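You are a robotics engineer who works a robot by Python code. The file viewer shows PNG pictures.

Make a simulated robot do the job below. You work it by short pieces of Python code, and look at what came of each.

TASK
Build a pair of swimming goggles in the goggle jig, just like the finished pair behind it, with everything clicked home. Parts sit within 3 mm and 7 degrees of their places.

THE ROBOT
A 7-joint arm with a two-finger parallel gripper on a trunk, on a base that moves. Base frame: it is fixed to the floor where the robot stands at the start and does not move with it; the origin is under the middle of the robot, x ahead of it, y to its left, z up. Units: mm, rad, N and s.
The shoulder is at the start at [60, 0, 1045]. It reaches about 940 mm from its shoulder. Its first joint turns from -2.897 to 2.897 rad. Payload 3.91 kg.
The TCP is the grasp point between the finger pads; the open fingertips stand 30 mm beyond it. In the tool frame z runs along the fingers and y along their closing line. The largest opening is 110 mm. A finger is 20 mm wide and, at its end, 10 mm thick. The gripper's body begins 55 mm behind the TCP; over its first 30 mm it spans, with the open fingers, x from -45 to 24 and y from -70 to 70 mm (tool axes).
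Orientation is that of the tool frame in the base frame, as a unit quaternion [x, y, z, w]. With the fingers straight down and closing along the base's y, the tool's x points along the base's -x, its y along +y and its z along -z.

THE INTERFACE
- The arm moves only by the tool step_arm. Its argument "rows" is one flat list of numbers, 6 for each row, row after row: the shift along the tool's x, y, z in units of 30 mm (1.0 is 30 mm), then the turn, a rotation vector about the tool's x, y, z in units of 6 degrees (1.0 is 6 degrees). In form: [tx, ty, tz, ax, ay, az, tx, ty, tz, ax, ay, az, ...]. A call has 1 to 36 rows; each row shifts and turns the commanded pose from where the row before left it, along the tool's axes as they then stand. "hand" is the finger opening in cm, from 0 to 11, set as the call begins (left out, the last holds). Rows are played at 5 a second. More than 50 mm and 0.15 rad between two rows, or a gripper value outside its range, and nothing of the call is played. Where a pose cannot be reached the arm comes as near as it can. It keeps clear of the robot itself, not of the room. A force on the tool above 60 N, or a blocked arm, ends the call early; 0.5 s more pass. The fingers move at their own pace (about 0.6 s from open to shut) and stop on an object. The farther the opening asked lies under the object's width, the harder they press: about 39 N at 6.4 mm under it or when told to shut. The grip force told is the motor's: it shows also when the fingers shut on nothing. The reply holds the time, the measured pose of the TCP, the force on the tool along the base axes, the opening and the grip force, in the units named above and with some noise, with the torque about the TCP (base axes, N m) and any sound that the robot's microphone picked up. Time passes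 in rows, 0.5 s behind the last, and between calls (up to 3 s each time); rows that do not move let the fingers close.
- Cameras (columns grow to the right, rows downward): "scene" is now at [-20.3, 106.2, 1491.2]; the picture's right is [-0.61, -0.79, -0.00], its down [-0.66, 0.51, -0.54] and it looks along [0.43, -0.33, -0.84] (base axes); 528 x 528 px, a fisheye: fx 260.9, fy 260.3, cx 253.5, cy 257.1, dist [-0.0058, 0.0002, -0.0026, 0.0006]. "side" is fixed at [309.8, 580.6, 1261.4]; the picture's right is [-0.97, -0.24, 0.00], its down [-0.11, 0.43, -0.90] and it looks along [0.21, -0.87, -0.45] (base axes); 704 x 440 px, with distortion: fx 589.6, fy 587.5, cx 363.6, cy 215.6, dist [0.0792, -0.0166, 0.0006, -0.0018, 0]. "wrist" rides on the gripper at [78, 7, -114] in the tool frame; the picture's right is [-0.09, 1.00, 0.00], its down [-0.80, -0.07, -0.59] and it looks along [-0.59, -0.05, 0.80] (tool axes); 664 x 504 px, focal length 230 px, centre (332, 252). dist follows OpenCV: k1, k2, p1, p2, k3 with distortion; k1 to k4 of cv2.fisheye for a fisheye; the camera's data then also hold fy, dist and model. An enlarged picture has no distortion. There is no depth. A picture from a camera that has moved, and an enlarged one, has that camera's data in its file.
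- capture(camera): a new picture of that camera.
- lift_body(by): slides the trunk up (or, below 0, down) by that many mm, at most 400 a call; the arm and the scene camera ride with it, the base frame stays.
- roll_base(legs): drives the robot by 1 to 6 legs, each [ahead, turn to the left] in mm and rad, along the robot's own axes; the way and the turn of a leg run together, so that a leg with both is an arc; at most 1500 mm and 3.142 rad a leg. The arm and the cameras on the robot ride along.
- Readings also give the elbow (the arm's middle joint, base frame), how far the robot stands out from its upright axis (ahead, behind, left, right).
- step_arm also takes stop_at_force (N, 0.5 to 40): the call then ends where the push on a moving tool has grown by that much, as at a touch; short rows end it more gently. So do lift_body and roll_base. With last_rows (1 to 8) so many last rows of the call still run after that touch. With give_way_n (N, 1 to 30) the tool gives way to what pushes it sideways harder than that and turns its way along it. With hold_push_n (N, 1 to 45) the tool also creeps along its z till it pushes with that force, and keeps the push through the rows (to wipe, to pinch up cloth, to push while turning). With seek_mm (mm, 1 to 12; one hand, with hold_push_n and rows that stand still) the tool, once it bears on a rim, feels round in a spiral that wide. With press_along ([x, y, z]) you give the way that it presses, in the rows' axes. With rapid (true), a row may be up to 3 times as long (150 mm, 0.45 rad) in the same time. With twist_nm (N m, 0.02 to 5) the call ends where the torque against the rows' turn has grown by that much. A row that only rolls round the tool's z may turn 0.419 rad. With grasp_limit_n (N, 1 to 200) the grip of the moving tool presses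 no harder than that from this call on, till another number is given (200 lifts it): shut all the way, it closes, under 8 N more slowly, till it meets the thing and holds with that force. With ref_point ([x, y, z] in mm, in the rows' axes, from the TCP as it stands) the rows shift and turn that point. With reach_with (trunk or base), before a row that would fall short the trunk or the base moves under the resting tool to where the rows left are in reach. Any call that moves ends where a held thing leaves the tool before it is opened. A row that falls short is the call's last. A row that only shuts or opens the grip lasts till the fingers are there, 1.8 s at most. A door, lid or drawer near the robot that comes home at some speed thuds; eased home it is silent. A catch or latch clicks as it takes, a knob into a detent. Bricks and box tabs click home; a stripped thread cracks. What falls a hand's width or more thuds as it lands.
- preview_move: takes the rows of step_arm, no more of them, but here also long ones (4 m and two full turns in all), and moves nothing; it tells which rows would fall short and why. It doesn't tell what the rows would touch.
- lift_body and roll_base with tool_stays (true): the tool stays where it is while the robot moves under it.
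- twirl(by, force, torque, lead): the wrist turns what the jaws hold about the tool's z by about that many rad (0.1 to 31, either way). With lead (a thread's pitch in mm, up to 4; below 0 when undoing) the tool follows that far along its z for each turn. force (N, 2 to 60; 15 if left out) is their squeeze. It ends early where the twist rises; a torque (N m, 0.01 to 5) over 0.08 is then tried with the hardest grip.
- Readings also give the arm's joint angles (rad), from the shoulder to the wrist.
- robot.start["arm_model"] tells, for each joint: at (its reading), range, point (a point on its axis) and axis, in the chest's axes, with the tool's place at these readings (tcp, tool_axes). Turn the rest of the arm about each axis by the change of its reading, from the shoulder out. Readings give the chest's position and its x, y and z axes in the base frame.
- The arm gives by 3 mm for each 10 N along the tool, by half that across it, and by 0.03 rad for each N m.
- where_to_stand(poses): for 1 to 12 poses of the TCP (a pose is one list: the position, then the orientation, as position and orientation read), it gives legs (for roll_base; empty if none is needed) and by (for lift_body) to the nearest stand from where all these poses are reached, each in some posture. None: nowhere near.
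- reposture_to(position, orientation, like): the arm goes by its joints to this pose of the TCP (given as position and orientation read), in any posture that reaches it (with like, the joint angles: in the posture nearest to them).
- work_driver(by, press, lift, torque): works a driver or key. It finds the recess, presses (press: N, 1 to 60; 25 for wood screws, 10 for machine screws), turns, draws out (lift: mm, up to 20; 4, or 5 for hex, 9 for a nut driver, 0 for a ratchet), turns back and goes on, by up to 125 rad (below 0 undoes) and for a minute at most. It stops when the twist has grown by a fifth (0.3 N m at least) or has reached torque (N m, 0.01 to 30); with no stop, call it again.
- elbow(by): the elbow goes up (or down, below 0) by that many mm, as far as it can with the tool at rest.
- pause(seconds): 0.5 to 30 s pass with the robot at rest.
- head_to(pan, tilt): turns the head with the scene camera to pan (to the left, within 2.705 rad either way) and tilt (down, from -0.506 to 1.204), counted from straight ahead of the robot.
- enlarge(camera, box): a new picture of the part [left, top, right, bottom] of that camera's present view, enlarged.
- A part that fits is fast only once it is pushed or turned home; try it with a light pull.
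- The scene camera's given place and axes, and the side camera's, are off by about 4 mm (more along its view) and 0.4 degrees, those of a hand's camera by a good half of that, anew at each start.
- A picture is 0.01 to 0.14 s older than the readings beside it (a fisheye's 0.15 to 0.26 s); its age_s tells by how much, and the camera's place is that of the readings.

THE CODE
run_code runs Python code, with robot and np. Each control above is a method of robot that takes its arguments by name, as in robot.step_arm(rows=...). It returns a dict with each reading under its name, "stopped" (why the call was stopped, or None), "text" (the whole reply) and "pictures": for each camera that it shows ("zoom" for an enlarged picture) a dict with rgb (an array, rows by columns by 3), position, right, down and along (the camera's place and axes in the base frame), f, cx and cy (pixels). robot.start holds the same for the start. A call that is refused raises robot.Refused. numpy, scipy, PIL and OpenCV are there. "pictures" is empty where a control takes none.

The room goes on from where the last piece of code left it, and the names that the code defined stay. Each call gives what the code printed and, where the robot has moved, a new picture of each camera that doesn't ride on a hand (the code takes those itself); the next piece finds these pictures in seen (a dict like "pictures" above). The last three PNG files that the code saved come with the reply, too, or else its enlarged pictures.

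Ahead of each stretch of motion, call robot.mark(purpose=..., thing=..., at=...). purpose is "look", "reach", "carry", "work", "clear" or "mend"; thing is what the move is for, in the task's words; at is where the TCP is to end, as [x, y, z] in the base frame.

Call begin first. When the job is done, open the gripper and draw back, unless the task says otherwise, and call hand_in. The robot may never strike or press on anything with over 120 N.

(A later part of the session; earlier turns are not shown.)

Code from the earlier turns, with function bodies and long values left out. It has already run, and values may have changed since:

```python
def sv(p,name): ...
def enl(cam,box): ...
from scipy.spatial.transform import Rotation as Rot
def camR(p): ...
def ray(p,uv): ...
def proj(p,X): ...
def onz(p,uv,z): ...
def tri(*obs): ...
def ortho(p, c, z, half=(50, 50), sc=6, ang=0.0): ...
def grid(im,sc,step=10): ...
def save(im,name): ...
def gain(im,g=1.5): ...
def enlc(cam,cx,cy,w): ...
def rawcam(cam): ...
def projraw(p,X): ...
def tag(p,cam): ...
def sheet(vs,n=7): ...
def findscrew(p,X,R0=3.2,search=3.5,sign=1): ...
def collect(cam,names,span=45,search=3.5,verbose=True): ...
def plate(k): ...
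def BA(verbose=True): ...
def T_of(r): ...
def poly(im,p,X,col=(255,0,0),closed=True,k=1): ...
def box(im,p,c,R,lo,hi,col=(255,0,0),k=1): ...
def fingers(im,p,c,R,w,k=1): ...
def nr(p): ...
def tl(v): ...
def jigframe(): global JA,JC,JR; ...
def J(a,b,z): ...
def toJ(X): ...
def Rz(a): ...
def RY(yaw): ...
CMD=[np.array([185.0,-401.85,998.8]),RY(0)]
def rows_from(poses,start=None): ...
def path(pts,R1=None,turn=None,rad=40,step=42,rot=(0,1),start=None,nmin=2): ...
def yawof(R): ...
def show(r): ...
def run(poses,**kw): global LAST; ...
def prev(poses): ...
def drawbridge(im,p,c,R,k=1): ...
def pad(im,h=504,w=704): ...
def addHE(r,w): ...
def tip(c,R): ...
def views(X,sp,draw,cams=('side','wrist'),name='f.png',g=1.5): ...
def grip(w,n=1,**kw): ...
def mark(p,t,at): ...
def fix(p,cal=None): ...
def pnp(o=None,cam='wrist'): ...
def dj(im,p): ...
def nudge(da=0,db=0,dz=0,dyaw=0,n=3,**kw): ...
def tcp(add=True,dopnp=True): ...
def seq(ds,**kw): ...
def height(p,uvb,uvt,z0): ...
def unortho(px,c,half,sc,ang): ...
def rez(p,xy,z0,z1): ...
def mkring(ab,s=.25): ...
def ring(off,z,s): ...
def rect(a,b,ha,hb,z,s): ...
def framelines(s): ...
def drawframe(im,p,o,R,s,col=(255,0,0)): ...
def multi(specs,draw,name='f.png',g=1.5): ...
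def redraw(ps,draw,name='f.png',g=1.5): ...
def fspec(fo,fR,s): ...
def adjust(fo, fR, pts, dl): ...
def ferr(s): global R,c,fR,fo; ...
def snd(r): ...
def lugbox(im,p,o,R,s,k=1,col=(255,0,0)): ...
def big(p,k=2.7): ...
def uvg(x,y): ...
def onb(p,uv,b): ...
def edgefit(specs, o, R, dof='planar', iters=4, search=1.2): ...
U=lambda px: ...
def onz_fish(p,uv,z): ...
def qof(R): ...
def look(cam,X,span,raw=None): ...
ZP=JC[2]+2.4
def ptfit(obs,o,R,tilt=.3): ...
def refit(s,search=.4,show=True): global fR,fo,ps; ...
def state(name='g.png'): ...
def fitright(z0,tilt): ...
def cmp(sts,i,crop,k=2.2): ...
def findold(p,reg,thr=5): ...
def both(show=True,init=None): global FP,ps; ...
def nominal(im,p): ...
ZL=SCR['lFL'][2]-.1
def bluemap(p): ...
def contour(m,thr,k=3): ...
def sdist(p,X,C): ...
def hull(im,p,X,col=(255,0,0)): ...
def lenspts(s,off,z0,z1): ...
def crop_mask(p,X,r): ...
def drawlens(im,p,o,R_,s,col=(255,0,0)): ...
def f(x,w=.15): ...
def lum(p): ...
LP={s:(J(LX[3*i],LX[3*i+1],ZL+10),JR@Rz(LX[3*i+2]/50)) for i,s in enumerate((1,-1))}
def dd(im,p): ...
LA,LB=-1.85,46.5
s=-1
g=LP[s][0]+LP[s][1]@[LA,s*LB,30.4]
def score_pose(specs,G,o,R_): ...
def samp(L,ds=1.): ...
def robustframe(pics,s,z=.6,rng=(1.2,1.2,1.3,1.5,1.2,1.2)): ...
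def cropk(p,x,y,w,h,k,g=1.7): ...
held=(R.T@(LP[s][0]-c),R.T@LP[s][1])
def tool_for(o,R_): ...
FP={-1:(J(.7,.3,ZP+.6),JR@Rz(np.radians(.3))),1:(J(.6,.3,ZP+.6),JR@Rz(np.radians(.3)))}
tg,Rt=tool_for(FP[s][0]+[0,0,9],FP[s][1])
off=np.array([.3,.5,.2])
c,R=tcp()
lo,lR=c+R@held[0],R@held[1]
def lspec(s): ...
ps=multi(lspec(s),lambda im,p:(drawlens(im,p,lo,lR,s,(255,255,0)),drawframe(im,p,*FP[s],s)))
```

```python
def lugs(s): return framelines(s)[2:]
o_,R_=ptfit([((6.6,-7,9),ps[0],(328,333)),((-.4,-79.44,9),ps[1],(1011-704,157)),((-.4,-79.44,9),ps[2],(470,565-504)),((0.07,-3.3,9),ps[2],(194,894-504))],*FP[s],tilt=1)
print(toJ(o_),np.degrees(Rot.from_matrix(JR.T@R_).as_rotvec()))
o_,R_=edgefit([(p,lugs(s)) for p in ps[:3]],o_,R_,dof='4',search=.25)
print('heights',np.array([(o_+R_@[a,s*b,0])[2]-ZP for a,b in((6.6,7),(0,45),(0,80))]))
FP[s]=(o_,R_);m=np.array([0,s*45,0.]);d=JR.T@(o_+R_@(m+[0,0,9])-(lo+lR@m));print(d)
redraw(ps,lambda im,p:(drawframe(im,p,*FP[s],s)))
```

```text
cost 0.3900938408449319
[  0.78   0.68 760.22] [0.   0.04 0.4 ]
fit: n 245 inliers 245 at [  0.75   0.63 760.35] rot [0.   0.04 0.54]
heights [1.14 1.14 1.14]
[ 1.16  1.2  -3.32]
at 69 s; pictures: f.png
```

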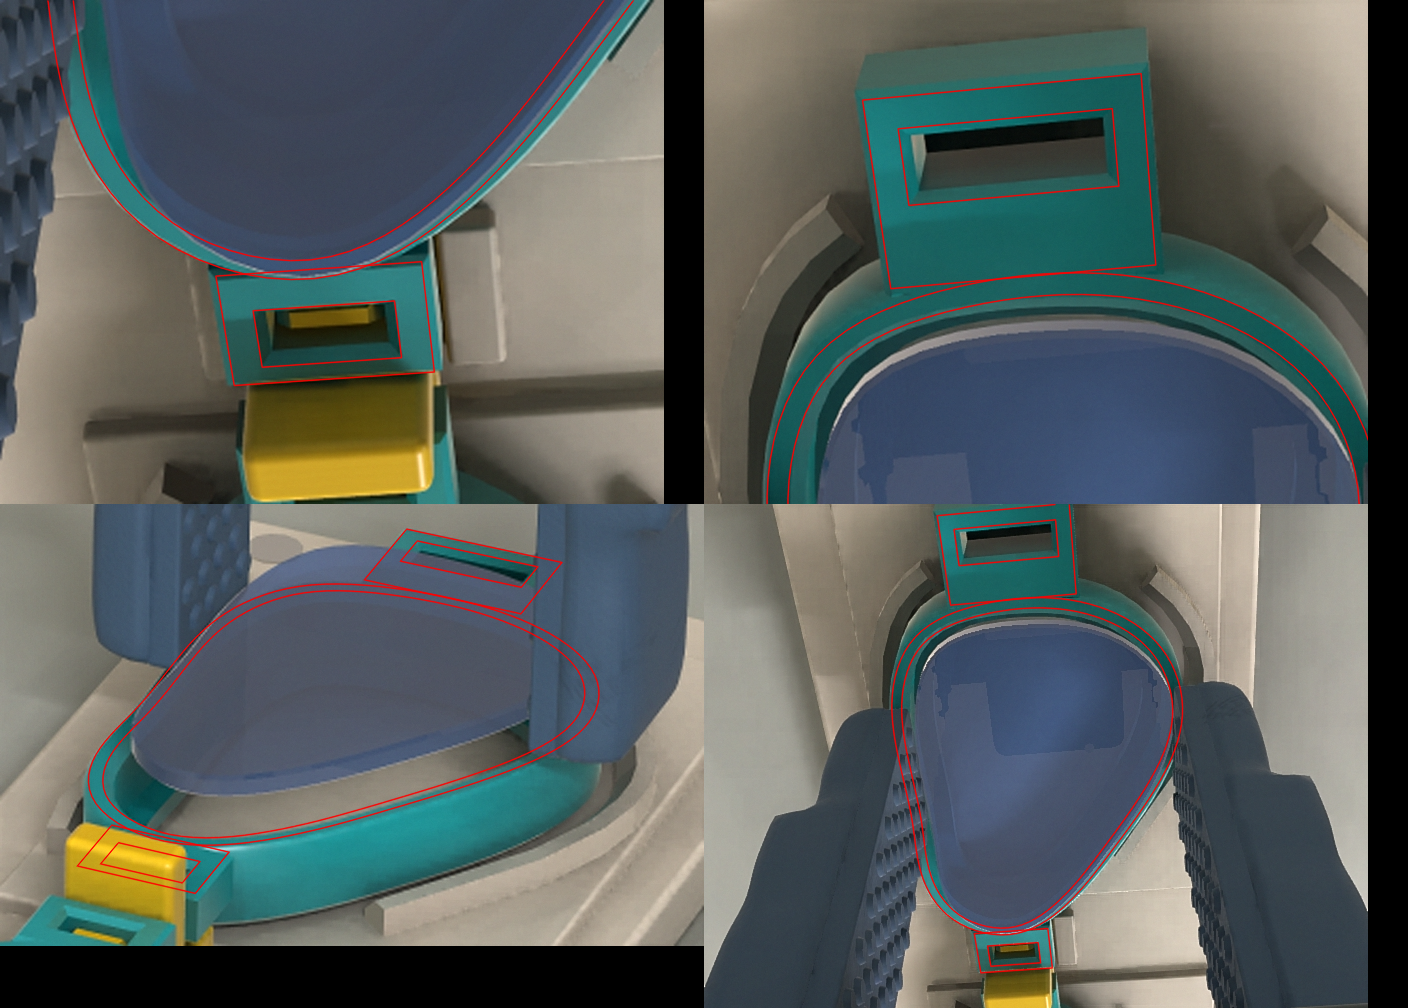

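```python
r=seq([(.7,.7,-1.1),(.4,.3,-1.1),(0,0,-.8)],stop_at_force=3)
c,R=tcp();lo,lR=c+R@held[0],R@held[1];d=JR.T@(FP[s][0]+FP[s][1]@(m+[0,0,9])-(lo+lR@m));print(d)
ps=multi(lspec(s),lambda im,p:(drawlens(im,p,lo,lR,s,(255,255,0)),drawframe(im,p,*FP[s],s)))
```

```text
t 70.4 stop None pos [ 464.3 -261.9  799.6] J [  0.76 -47.13 769.6 ] yaw 79.04 err [ 0.45 -0.88 -0.21] [-0.19 -0.31  0.05] F [0.2, 0.0, 0.0] T [0.0, 0.01, -0.03] w 37.7 11.3 q [-1.902, -1.126, -1.983, 2.267, -1.457, 0.981, -0.778]
    {"joints allow a turn about the tool's z of": [4.014, -2.094]}
pnp 3 [-0.07 -0.36  0.28] [-0.05  0.02 -0.14] cost 1.5
[-1.16  0.68 -0.68]
at 70 s; pictures: scene, side, f.png
```

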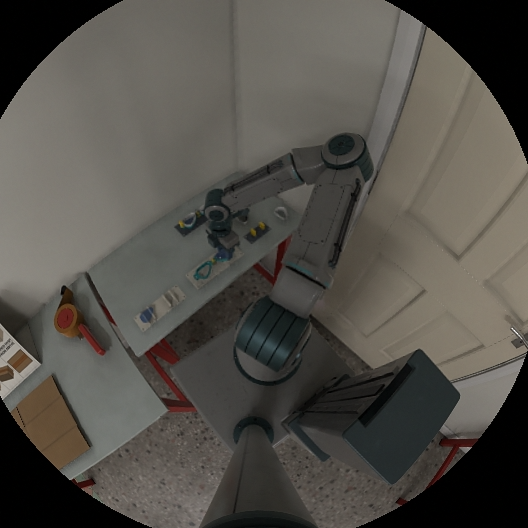

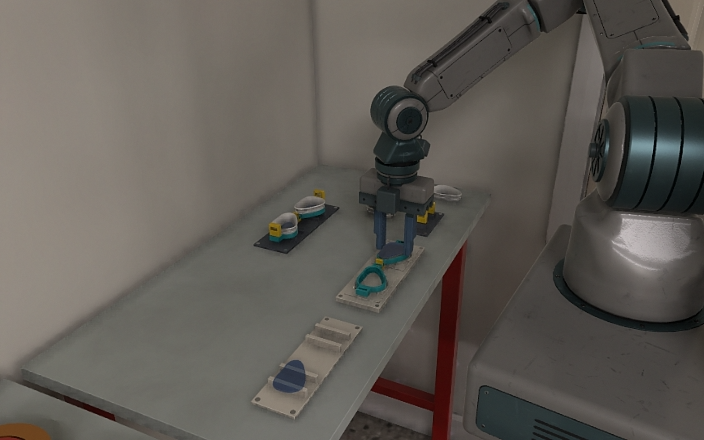

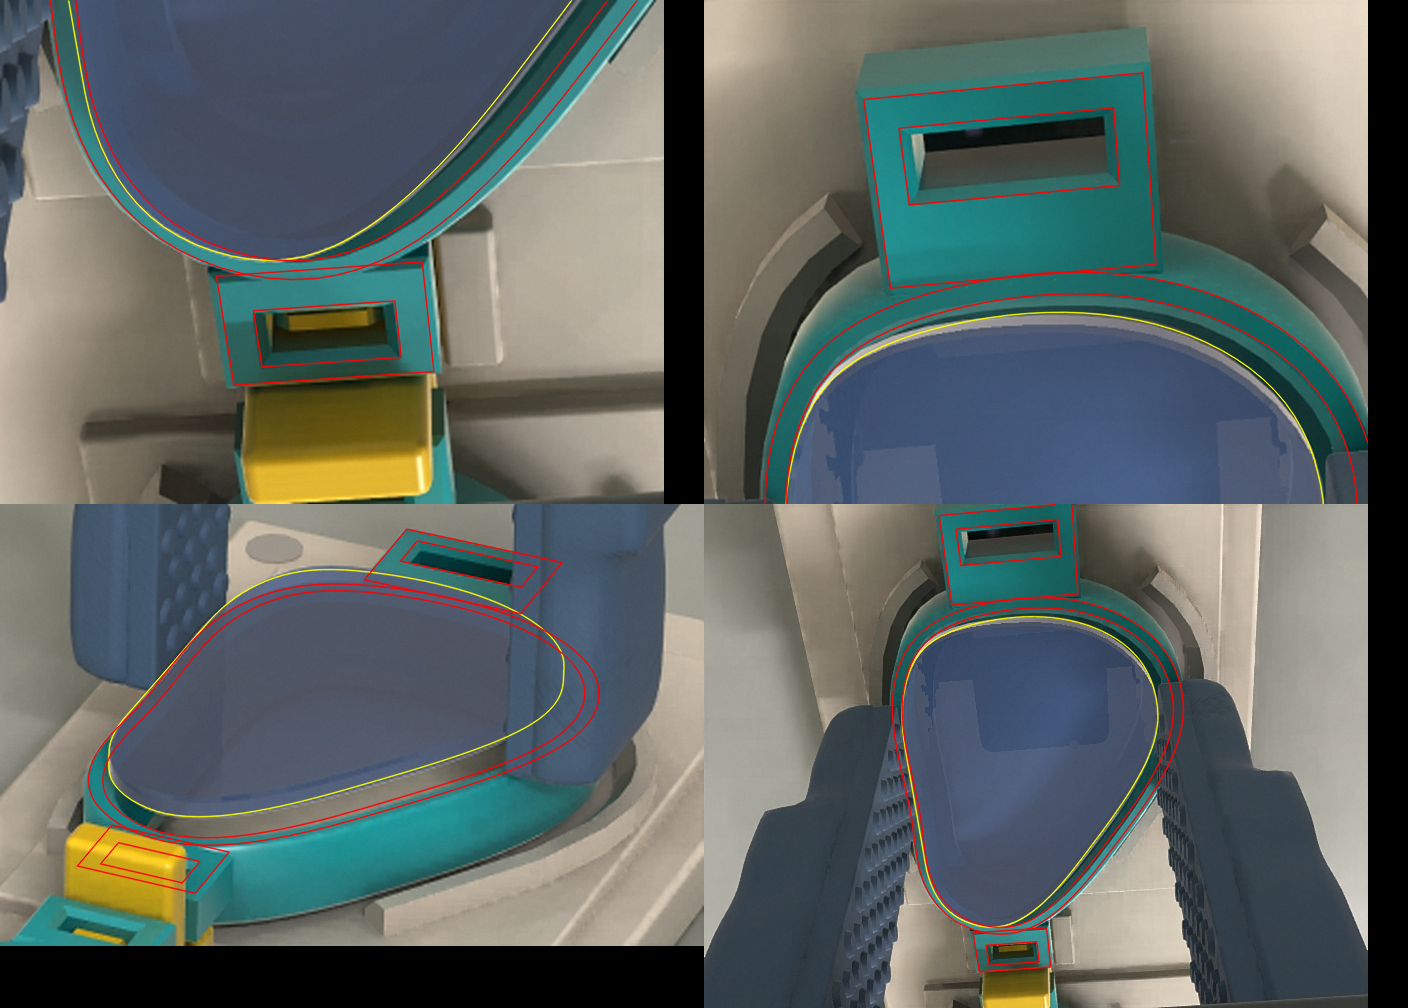

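```python
r=seq([(-.4,.25,-.1),(-.35,.25,-.1)])
c,R=tcp();lo,lR=c+R@held[0],R@held[1];d=JR.T@(FP[s][0]+FP[s][1]@(m+[0,0,9])-(lo+lR@m));print(d)
if np.hypot(d[0],d[1])<.6:
    r=grip(4.3,grasp_limit_n=200);print(snd(r))
    c,R=tcp()
ps=multi(lspec(s),lambda im,p:(drawframe(im,p,*FP[s],s)))
```

```text
t 71.0 stop None pos [ 463.5 -260.   801.1] J [ -0.39 -45.42 771.1 ] yaw 79.04 err [0.29 0.39 1.49] [-0.19 -0.31  0.05] F [-0.4, 0.4, -0.4] T [-0.01, 0.0, 0.0] w 37.7 11.7 q [-1.902, -1.126, -1.984, 2.269, -1.459, 0.981, -0.775]
    {"joints allow a turn about the tool's z of": [4.014, -2.094]}
pnp 2 [-1.65 -2.39  0.23] [-0.03  0.08 -0.03] cost 7.2
[-1.05  0.48  0.04]
at 71 s; pictures: scene, side, f.png
```

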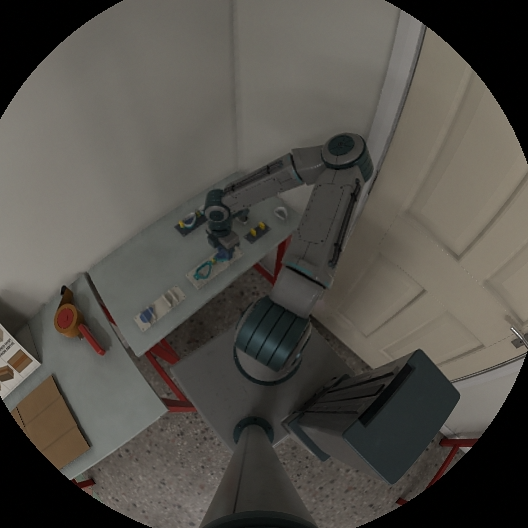

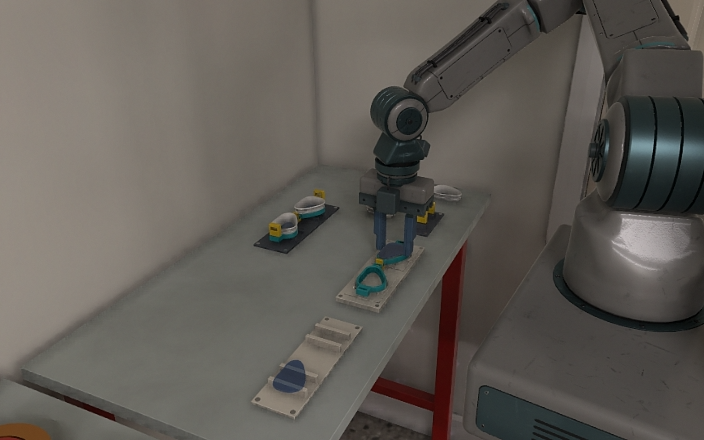

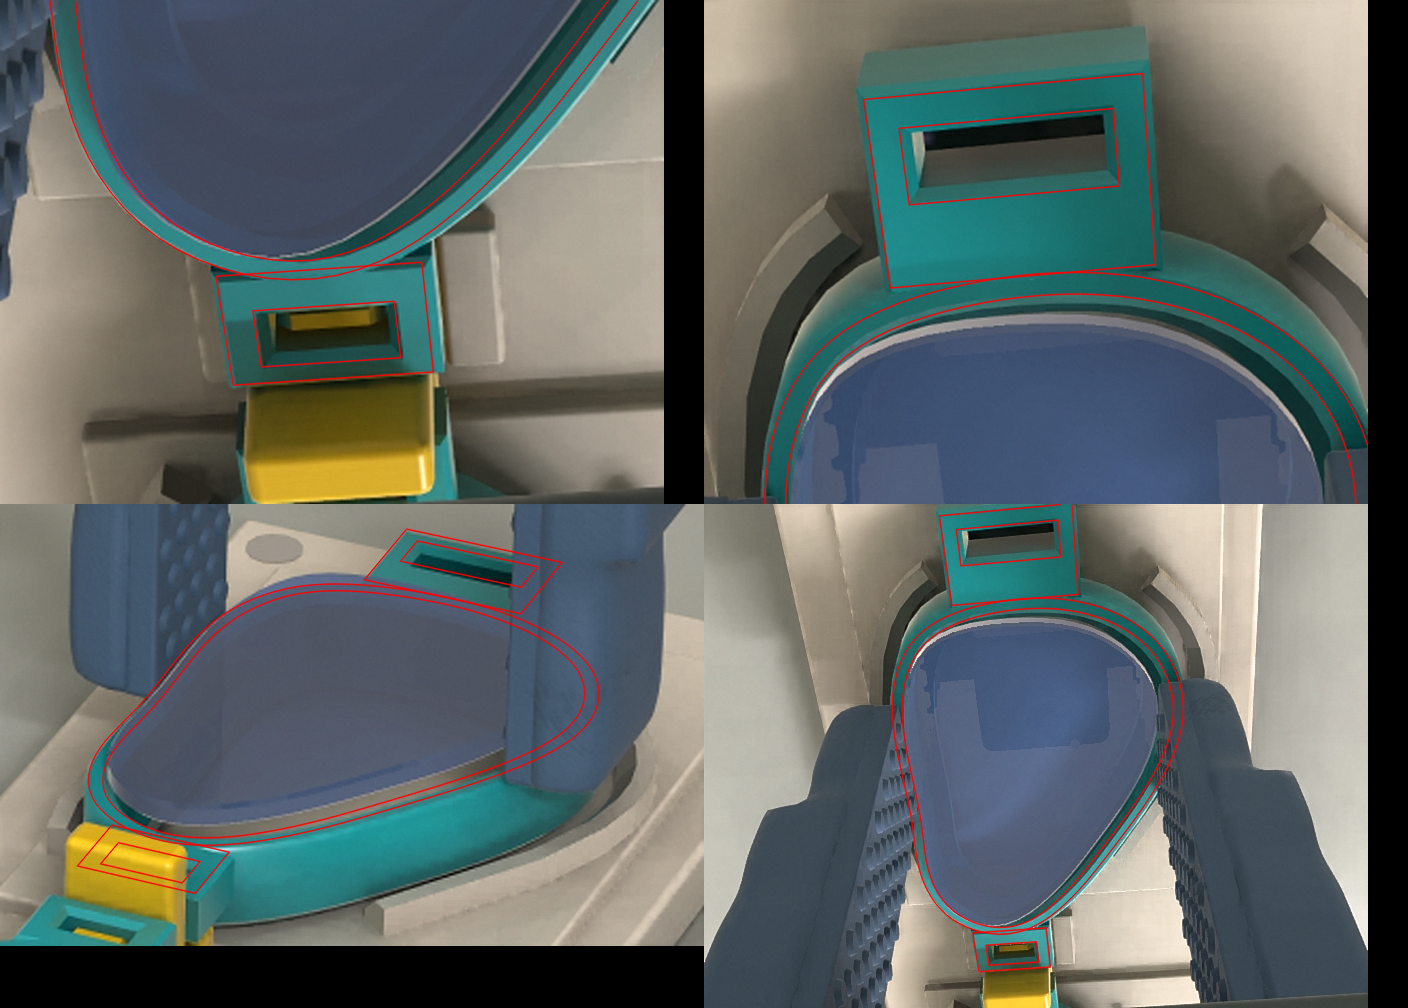

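```python
r=seq([(-.45,.15,.3),(-.45,.15,0)])
c,R=tcp();lo,lR=c+R@held[0],R@held[1];d=JR.T@(FP[s][0]+FP[s][1]@(m+[0,0,9])-(lo+lR@m));print(d)
if np.hypot(d[0],d[1])<.75:
    r=grip(4.3,grasp_limit_n=200);print(snd(r))
    c,R=tcp()
ps=multi(lspec(s),lambda im,p:(drawframe(im,p,*FP[s],s)))
```

```text
t 71.5 stop None pos [ 462.8 -259.2  800.1] J [ -1.23 -44.77 770.1 ] yaw 79.04 err [0.41 0.72 0.19] [-0.19 -0.31  0.05] F [0.8, -0.6, 0.2] T [-0.01, -0.02, -0.05] w 37.7 11.1 q [-1.902, -1.124, -1.984, 2.272, -1.461, 0.981, -0.771]
    {"joints allow a turn about the tool's z of": [4.014, -2.094]}
pnp 3 [-1.46 -1.11  0.78] [-0.18 -0.01 -0.08] cost 6.3
[-0.47 -0.23  0.35]
t 72.1 stop None pos [ 462.9 -259.2  800. ] J [ -1.13 -44.75 770.  ] yaw 79.04 err [0.51 0.72 0.09] [-0.19 -0.31  0.05] F [-0.2, 0.4, 0.4] T [0.0, 0.01, -0.01] w 42.8 0.0 q [-1.902, -1.124, -1.984, 2.272, -1.461, 0.981, -0.771]
    {'mean force': [0.16, -0.1, -0.41], "joints allow a turn about the tool's z of": [4.014, -2.094]}
['mean force: [0.16, -0.1, -0.41]']
at 72 s; pictures: scene, side, f.png
```

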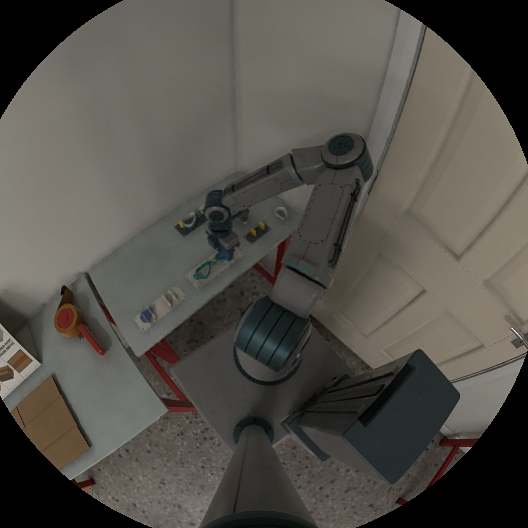

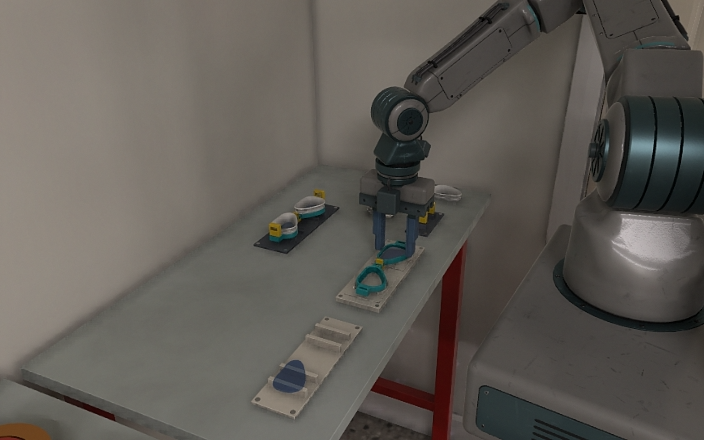

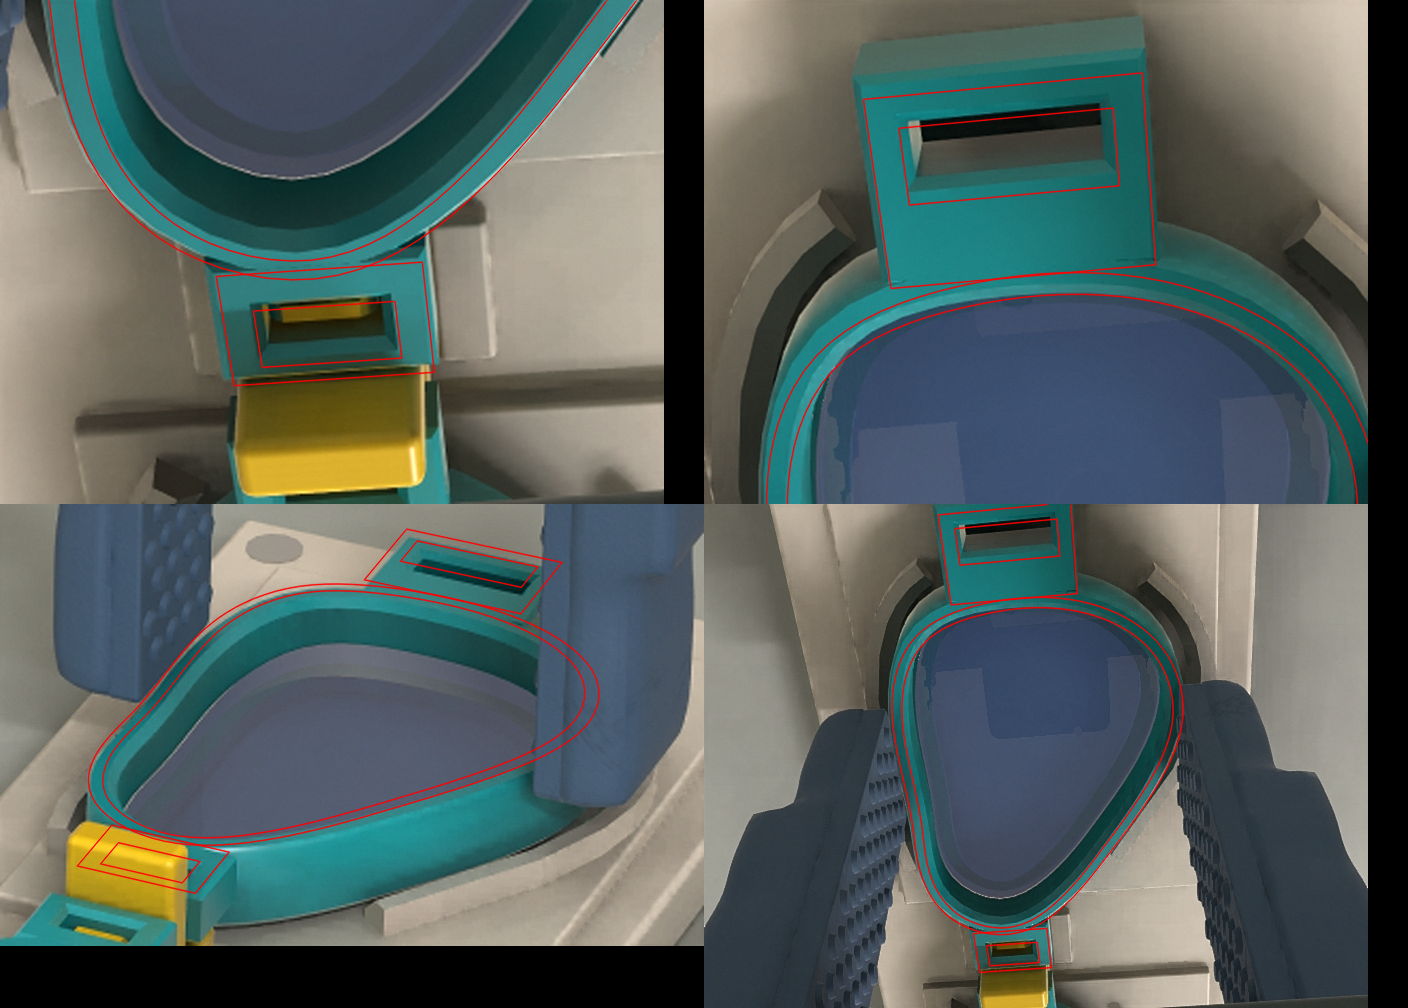

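```python
def sides(): return [look('side',J(0,45,ZP+6),75),look('side',J(0,-45,ZP+6),75)]
LR0=sides();LW0=ps
mark('work','right lens',J(2.3,-46,ZP+34))
r=seq([(0,0,1.5),(1.2,-.3,0),(1.2,-.3,0)],hand=0)
c,R=tcp();print(toJ(tip(c,R))-[0,0,ZP])
h=toJ(tip(c,R))[2]-ZP-4.4
r=seq([(0,0,-(h+1.5)/4)]*4+[(0,0,0)]*2)
print(snd(r));c,R=tcp();print(toJ(tip(c,R))-[0,0,ZP])
LR1=sides()
redraw(LR0+LR1,nominal)
```

```text
t 73.1 stop None pos [ 465.8 -260.9  802.4] J [  2.04 -45.86 772.4 ] yaw 79.04 err [1.18 0.07 0.99] [-0.19 -0.31  0.05] F [0.2, 0.7, 0.1] T [0.0, -0.05, 0.02] w 0.1 28.9 q [-1.902, -1.122, -1.979, 2.264, -1.45, 0.984, -0.782]
    {"joints allow a turn about the tool's z of": [4.014, -2.094]}
pnp 3 [-1.76 -0.91  1.51] [-0.01  0.07  0.02] cost 6.8
[  2.08 -46.98  12.38]
t 74.3 stop None pos [ 465.1 -261.8  794.4] J [  1.53 -46.88 764.4 ] yaw 79.13 err [ 0.48 -0.83  2.47] [-0.19 -0.31  0.14] F [0.4, -0.2, 4.8] T [0.0, -0.01, -0.02] w 0.1 28.9 q [-1.911, -1.136, -1.998, 2.264, -1.477, 0.976, -0.768]
    {'mean force': [-0.6, -0.16, 4.97], "joints allow a turn about the tool's z of": [4.014, -2.094]}
['mean force: [-0.6, -0.16, 4.97]']
pnp 3 [-0.08 -1.07  0.61] [-0.09 -0.03 -0.06] cost 2.8
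[  1.33 -46.46   3.94]
at 74 s; pictures: scene, side, f.png
```

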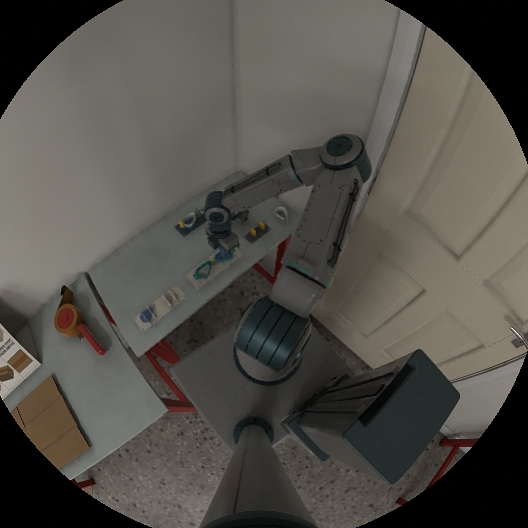

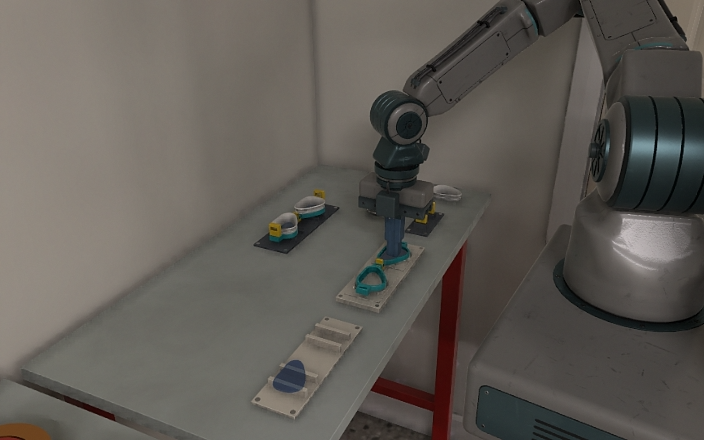

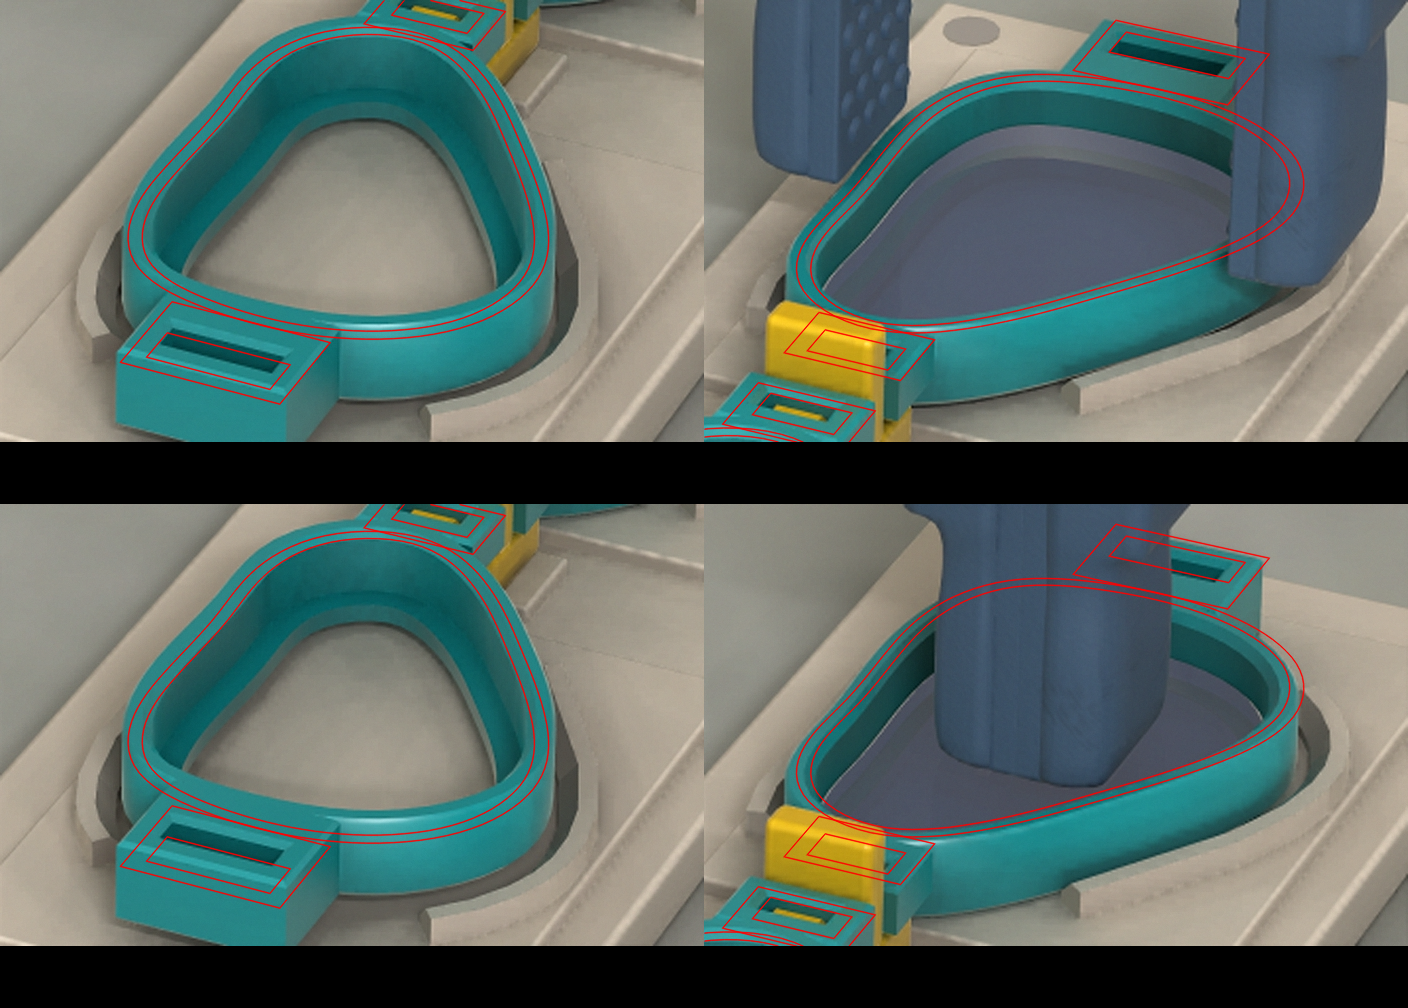

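```python
def lensview(s): return [look('side',J(10,s*30,ZP+6),30),look('side',J(-10,s*62,ZP+6),30)]
V5=lensview(-1)
r=seq([(0,0,-2.4)]*5+[(0,0,0)]*3)
print(snd(r));c,R=tcp();print(toJ(tip(c,R))-[0,0,ZP])
LR2=sides();V40=lensview(-1)
redraw(LR1+LR2,nominal)
redraw(V5+V40,lambda im,p:None,name='g.png',g=2)
```

```text
t 76.0 stop None pos [ 465.1 -261.6  794.1] J [  1.49 -46.68 764.1 ] yaw 79.13 err [ 0.48 -0.63 14.17] [-0.53 -0.44  0.14] F [-5.2, -2.9, 37.0] T [-0.02, 0.15, -0.03] w 0.1 28.5 q [-1.918, -1.138, -2.002, 2.26, -1.482, 0.977, -0.763]
    {'mean force': [-4.41, -2.89, 37.02], "joints allow a turn about the tool's z of": [3.84, -2.269]}
['mean force: [-4.41, -2.89, 37.02]']
pnp 3 [-0.47  0.04  0.52] [-0.05 -0.01 -0.14] cost 2.4
[  1.37 -46.44   3.57]
at 76 s; pictures: scene, side, f.png, g.png
```

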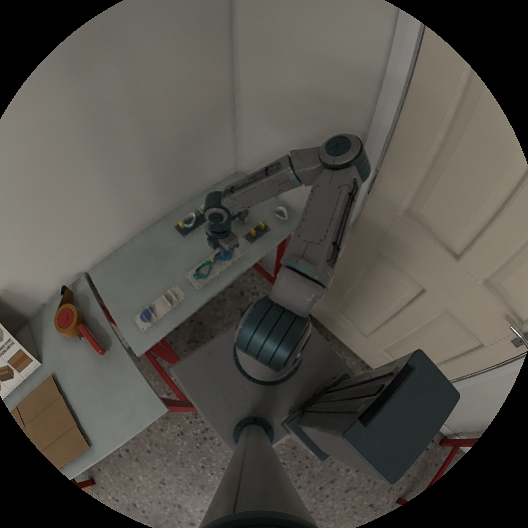

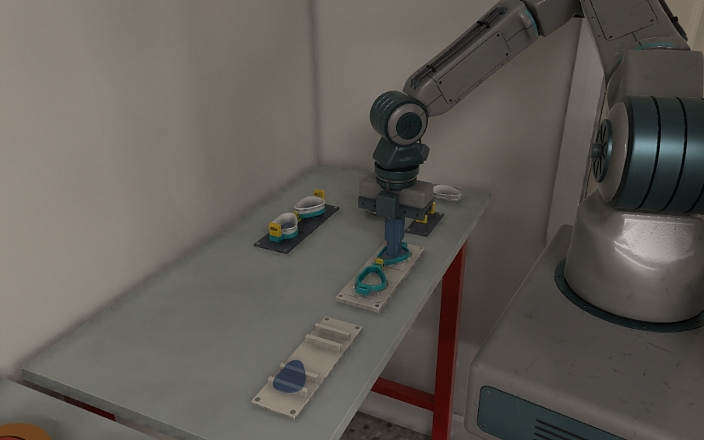

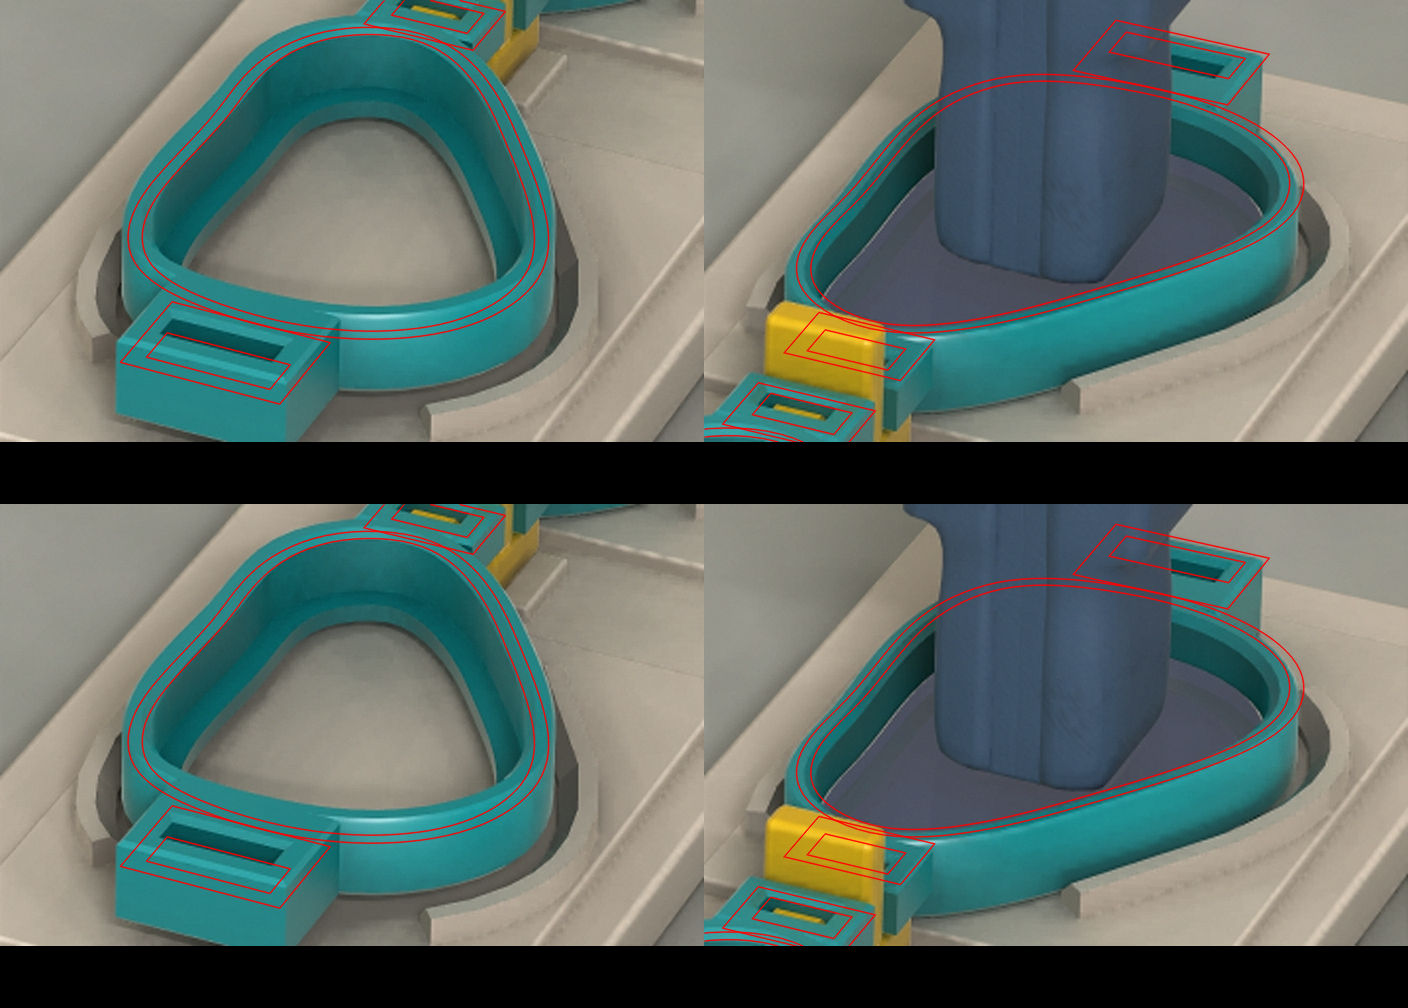

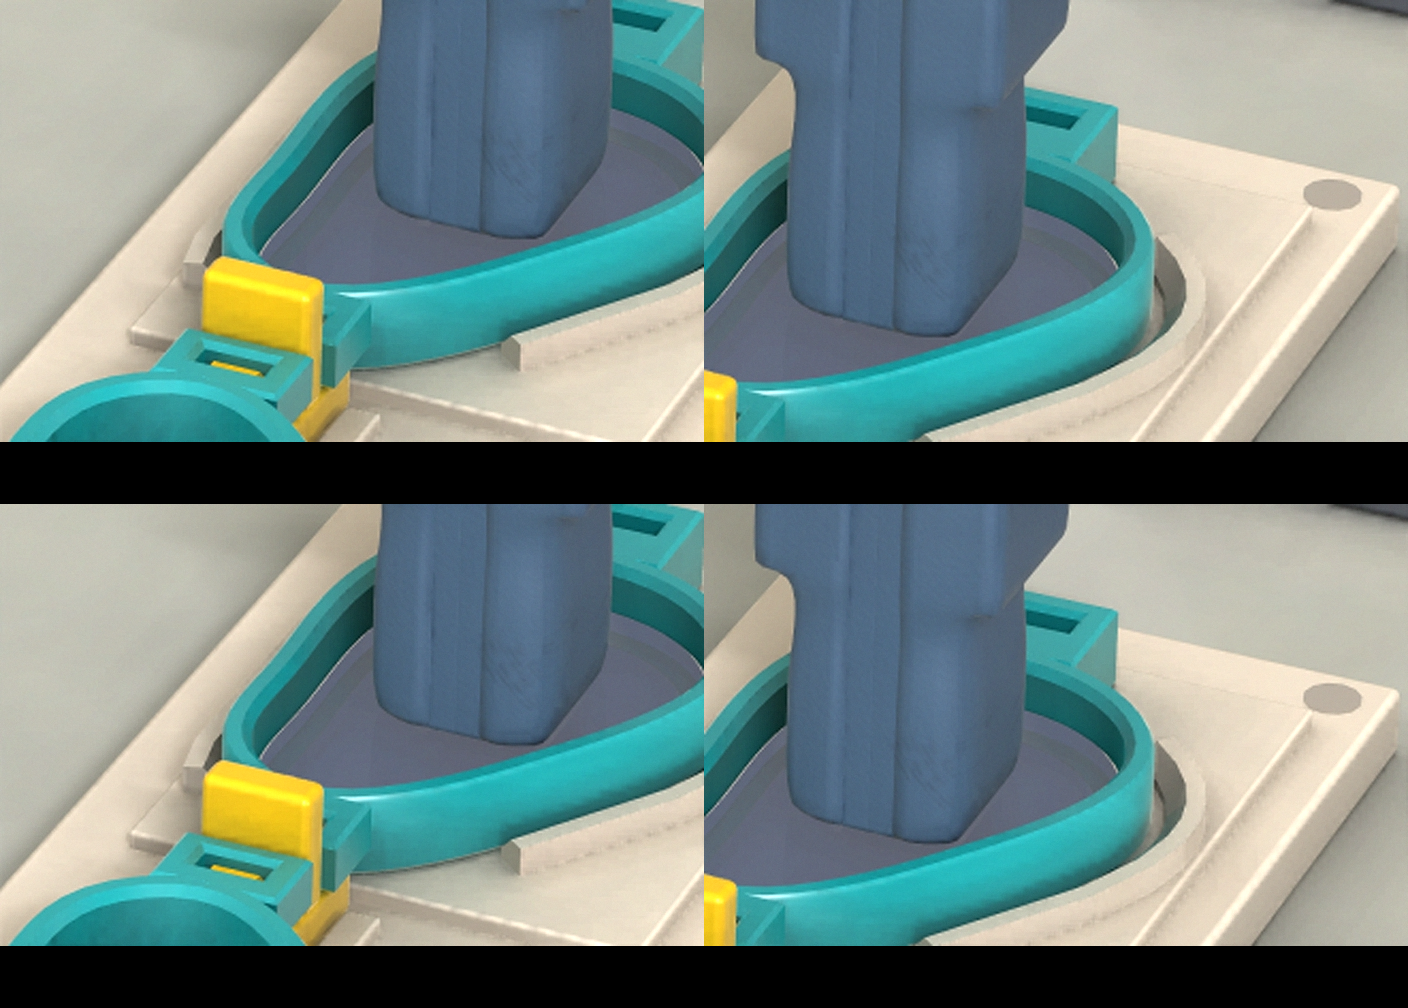

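```python
s=1;off=np.array([.6,.6,0.])
g=LP[s][0]+LP[s][1]@[LA,s*LB,30.4];gy=np.arctan2(LP[s][1][1,0],LP[s][1][0,0])+np.pi/2
mark('reach','left lens',g)
r=run([(CMD[0]+[0,0,h],CMD[1]) for h in(6,15,26)])
r=run(path([CMD[0]+[0,0,26],g+[0,0,42]-off,g+[0,0,8]-off],RY(gy),rad=25,step=40),hand=5.2)
c,R=tcp();print('tip rel',LP[s][1].T@(c-g))
LR3=sides()
save(np.vstack([np.hstack([gain(LR0[1]['rgb'],1.8),gain(LR3[1]['rgb'],1.8)]),np.hstack([gain(LR0[0]['rgb'],1.8),gain(LR3[0]['rgb'],1.8)])]),'g.png')
```

```text
t 77.0 stop None pos [ 465.8 -260.9  807.8] J [  2.04 -45.86 777.8 ] yaw 79.04 err [1.18 0.07 1.87] [-0.18 -0.15  0.05] F [-1.1, 0.2, 0.0] T [-0.01, 0.0, 0.02] w 0.1 28.9 q [-1.899, -1.115, -1.969, 2.265, -1.436, 0.988, -0.785]
    {"joints allow a turn about the tool's z of": [4.014, -2.094]}
t 80.0 stop None pos [528.1  63.7 802.2] J [  0.43 284.66 772.2 ] yaw 78.07 err [ 2.39 -0.67  1.16] [ 0.02  0.16 -0.12] F [0.0, 0.1, -0.5] T [0.01, 0.01, 0.02] w 52.0 0.1 q [-2.793, -1.173, -1.95, 2.22, -1.45, 1.04, 0.099]
    {"joints allow a turn about the tool's z of": [2.793, -2.967]}
pnp 2 [ 0.   -0.93  0.41] [-0.05 -0.    0.  ] cost 1.7
tip rel [ 1.82 -0.17  8.15]
at 80 s; pictures: scene, side, g.png
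```

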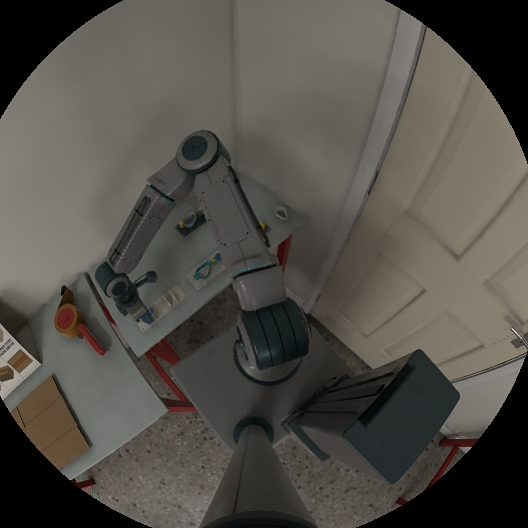

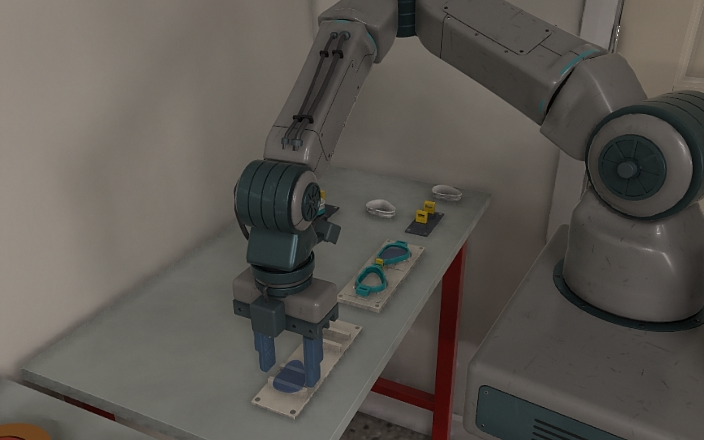

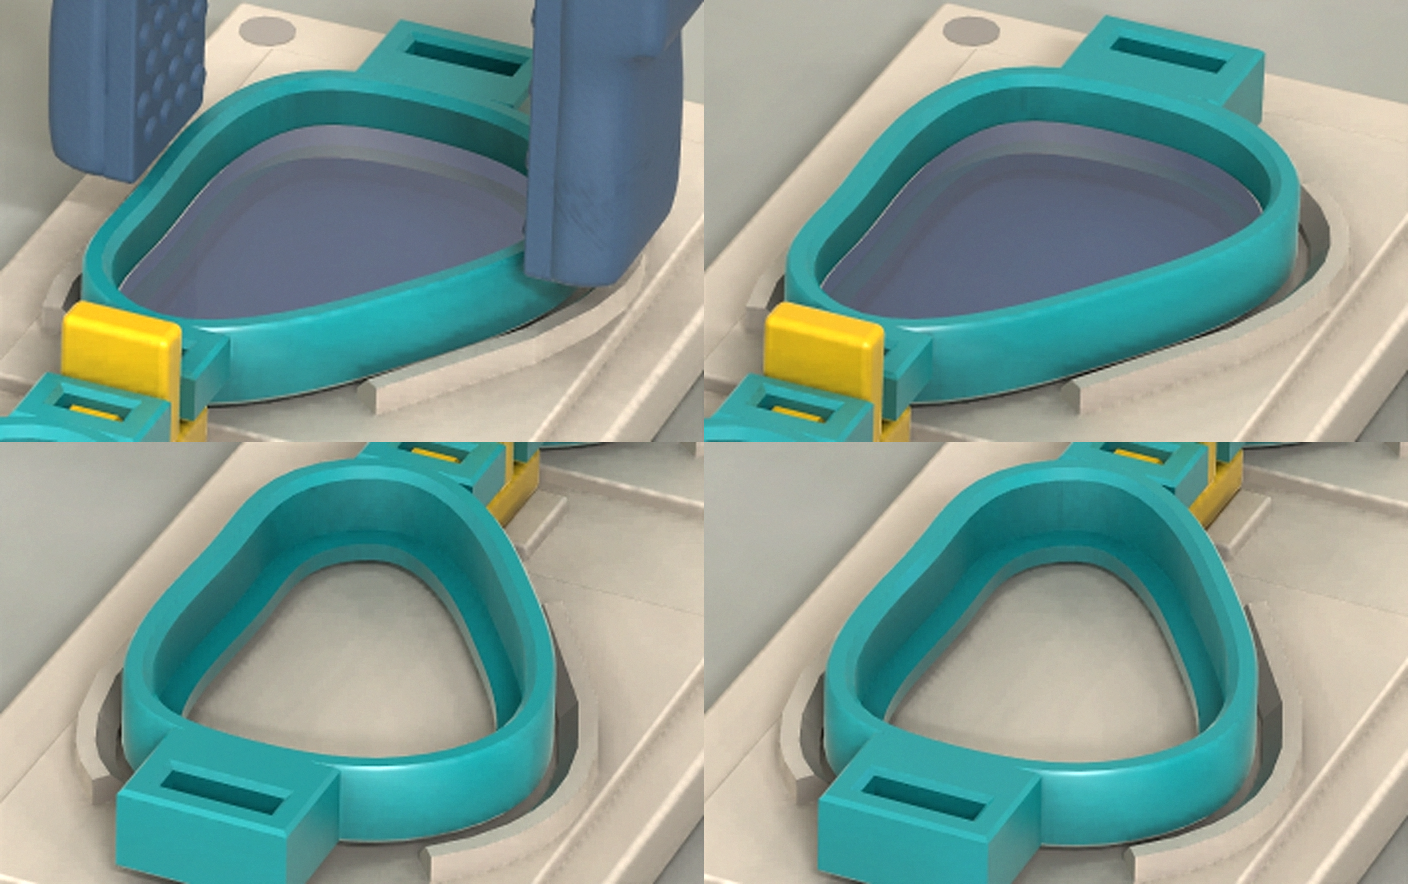

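```python
ims=[cropk(p,x,y,110,150,4.2,2.2) for (x,y) in((110,150),(470,100)) for p in(LR0[1],LR2[1],LR3[1])]
save(sheet(ims,3),'g.png')
```

```text
at 80 s; pictures: g.png
```

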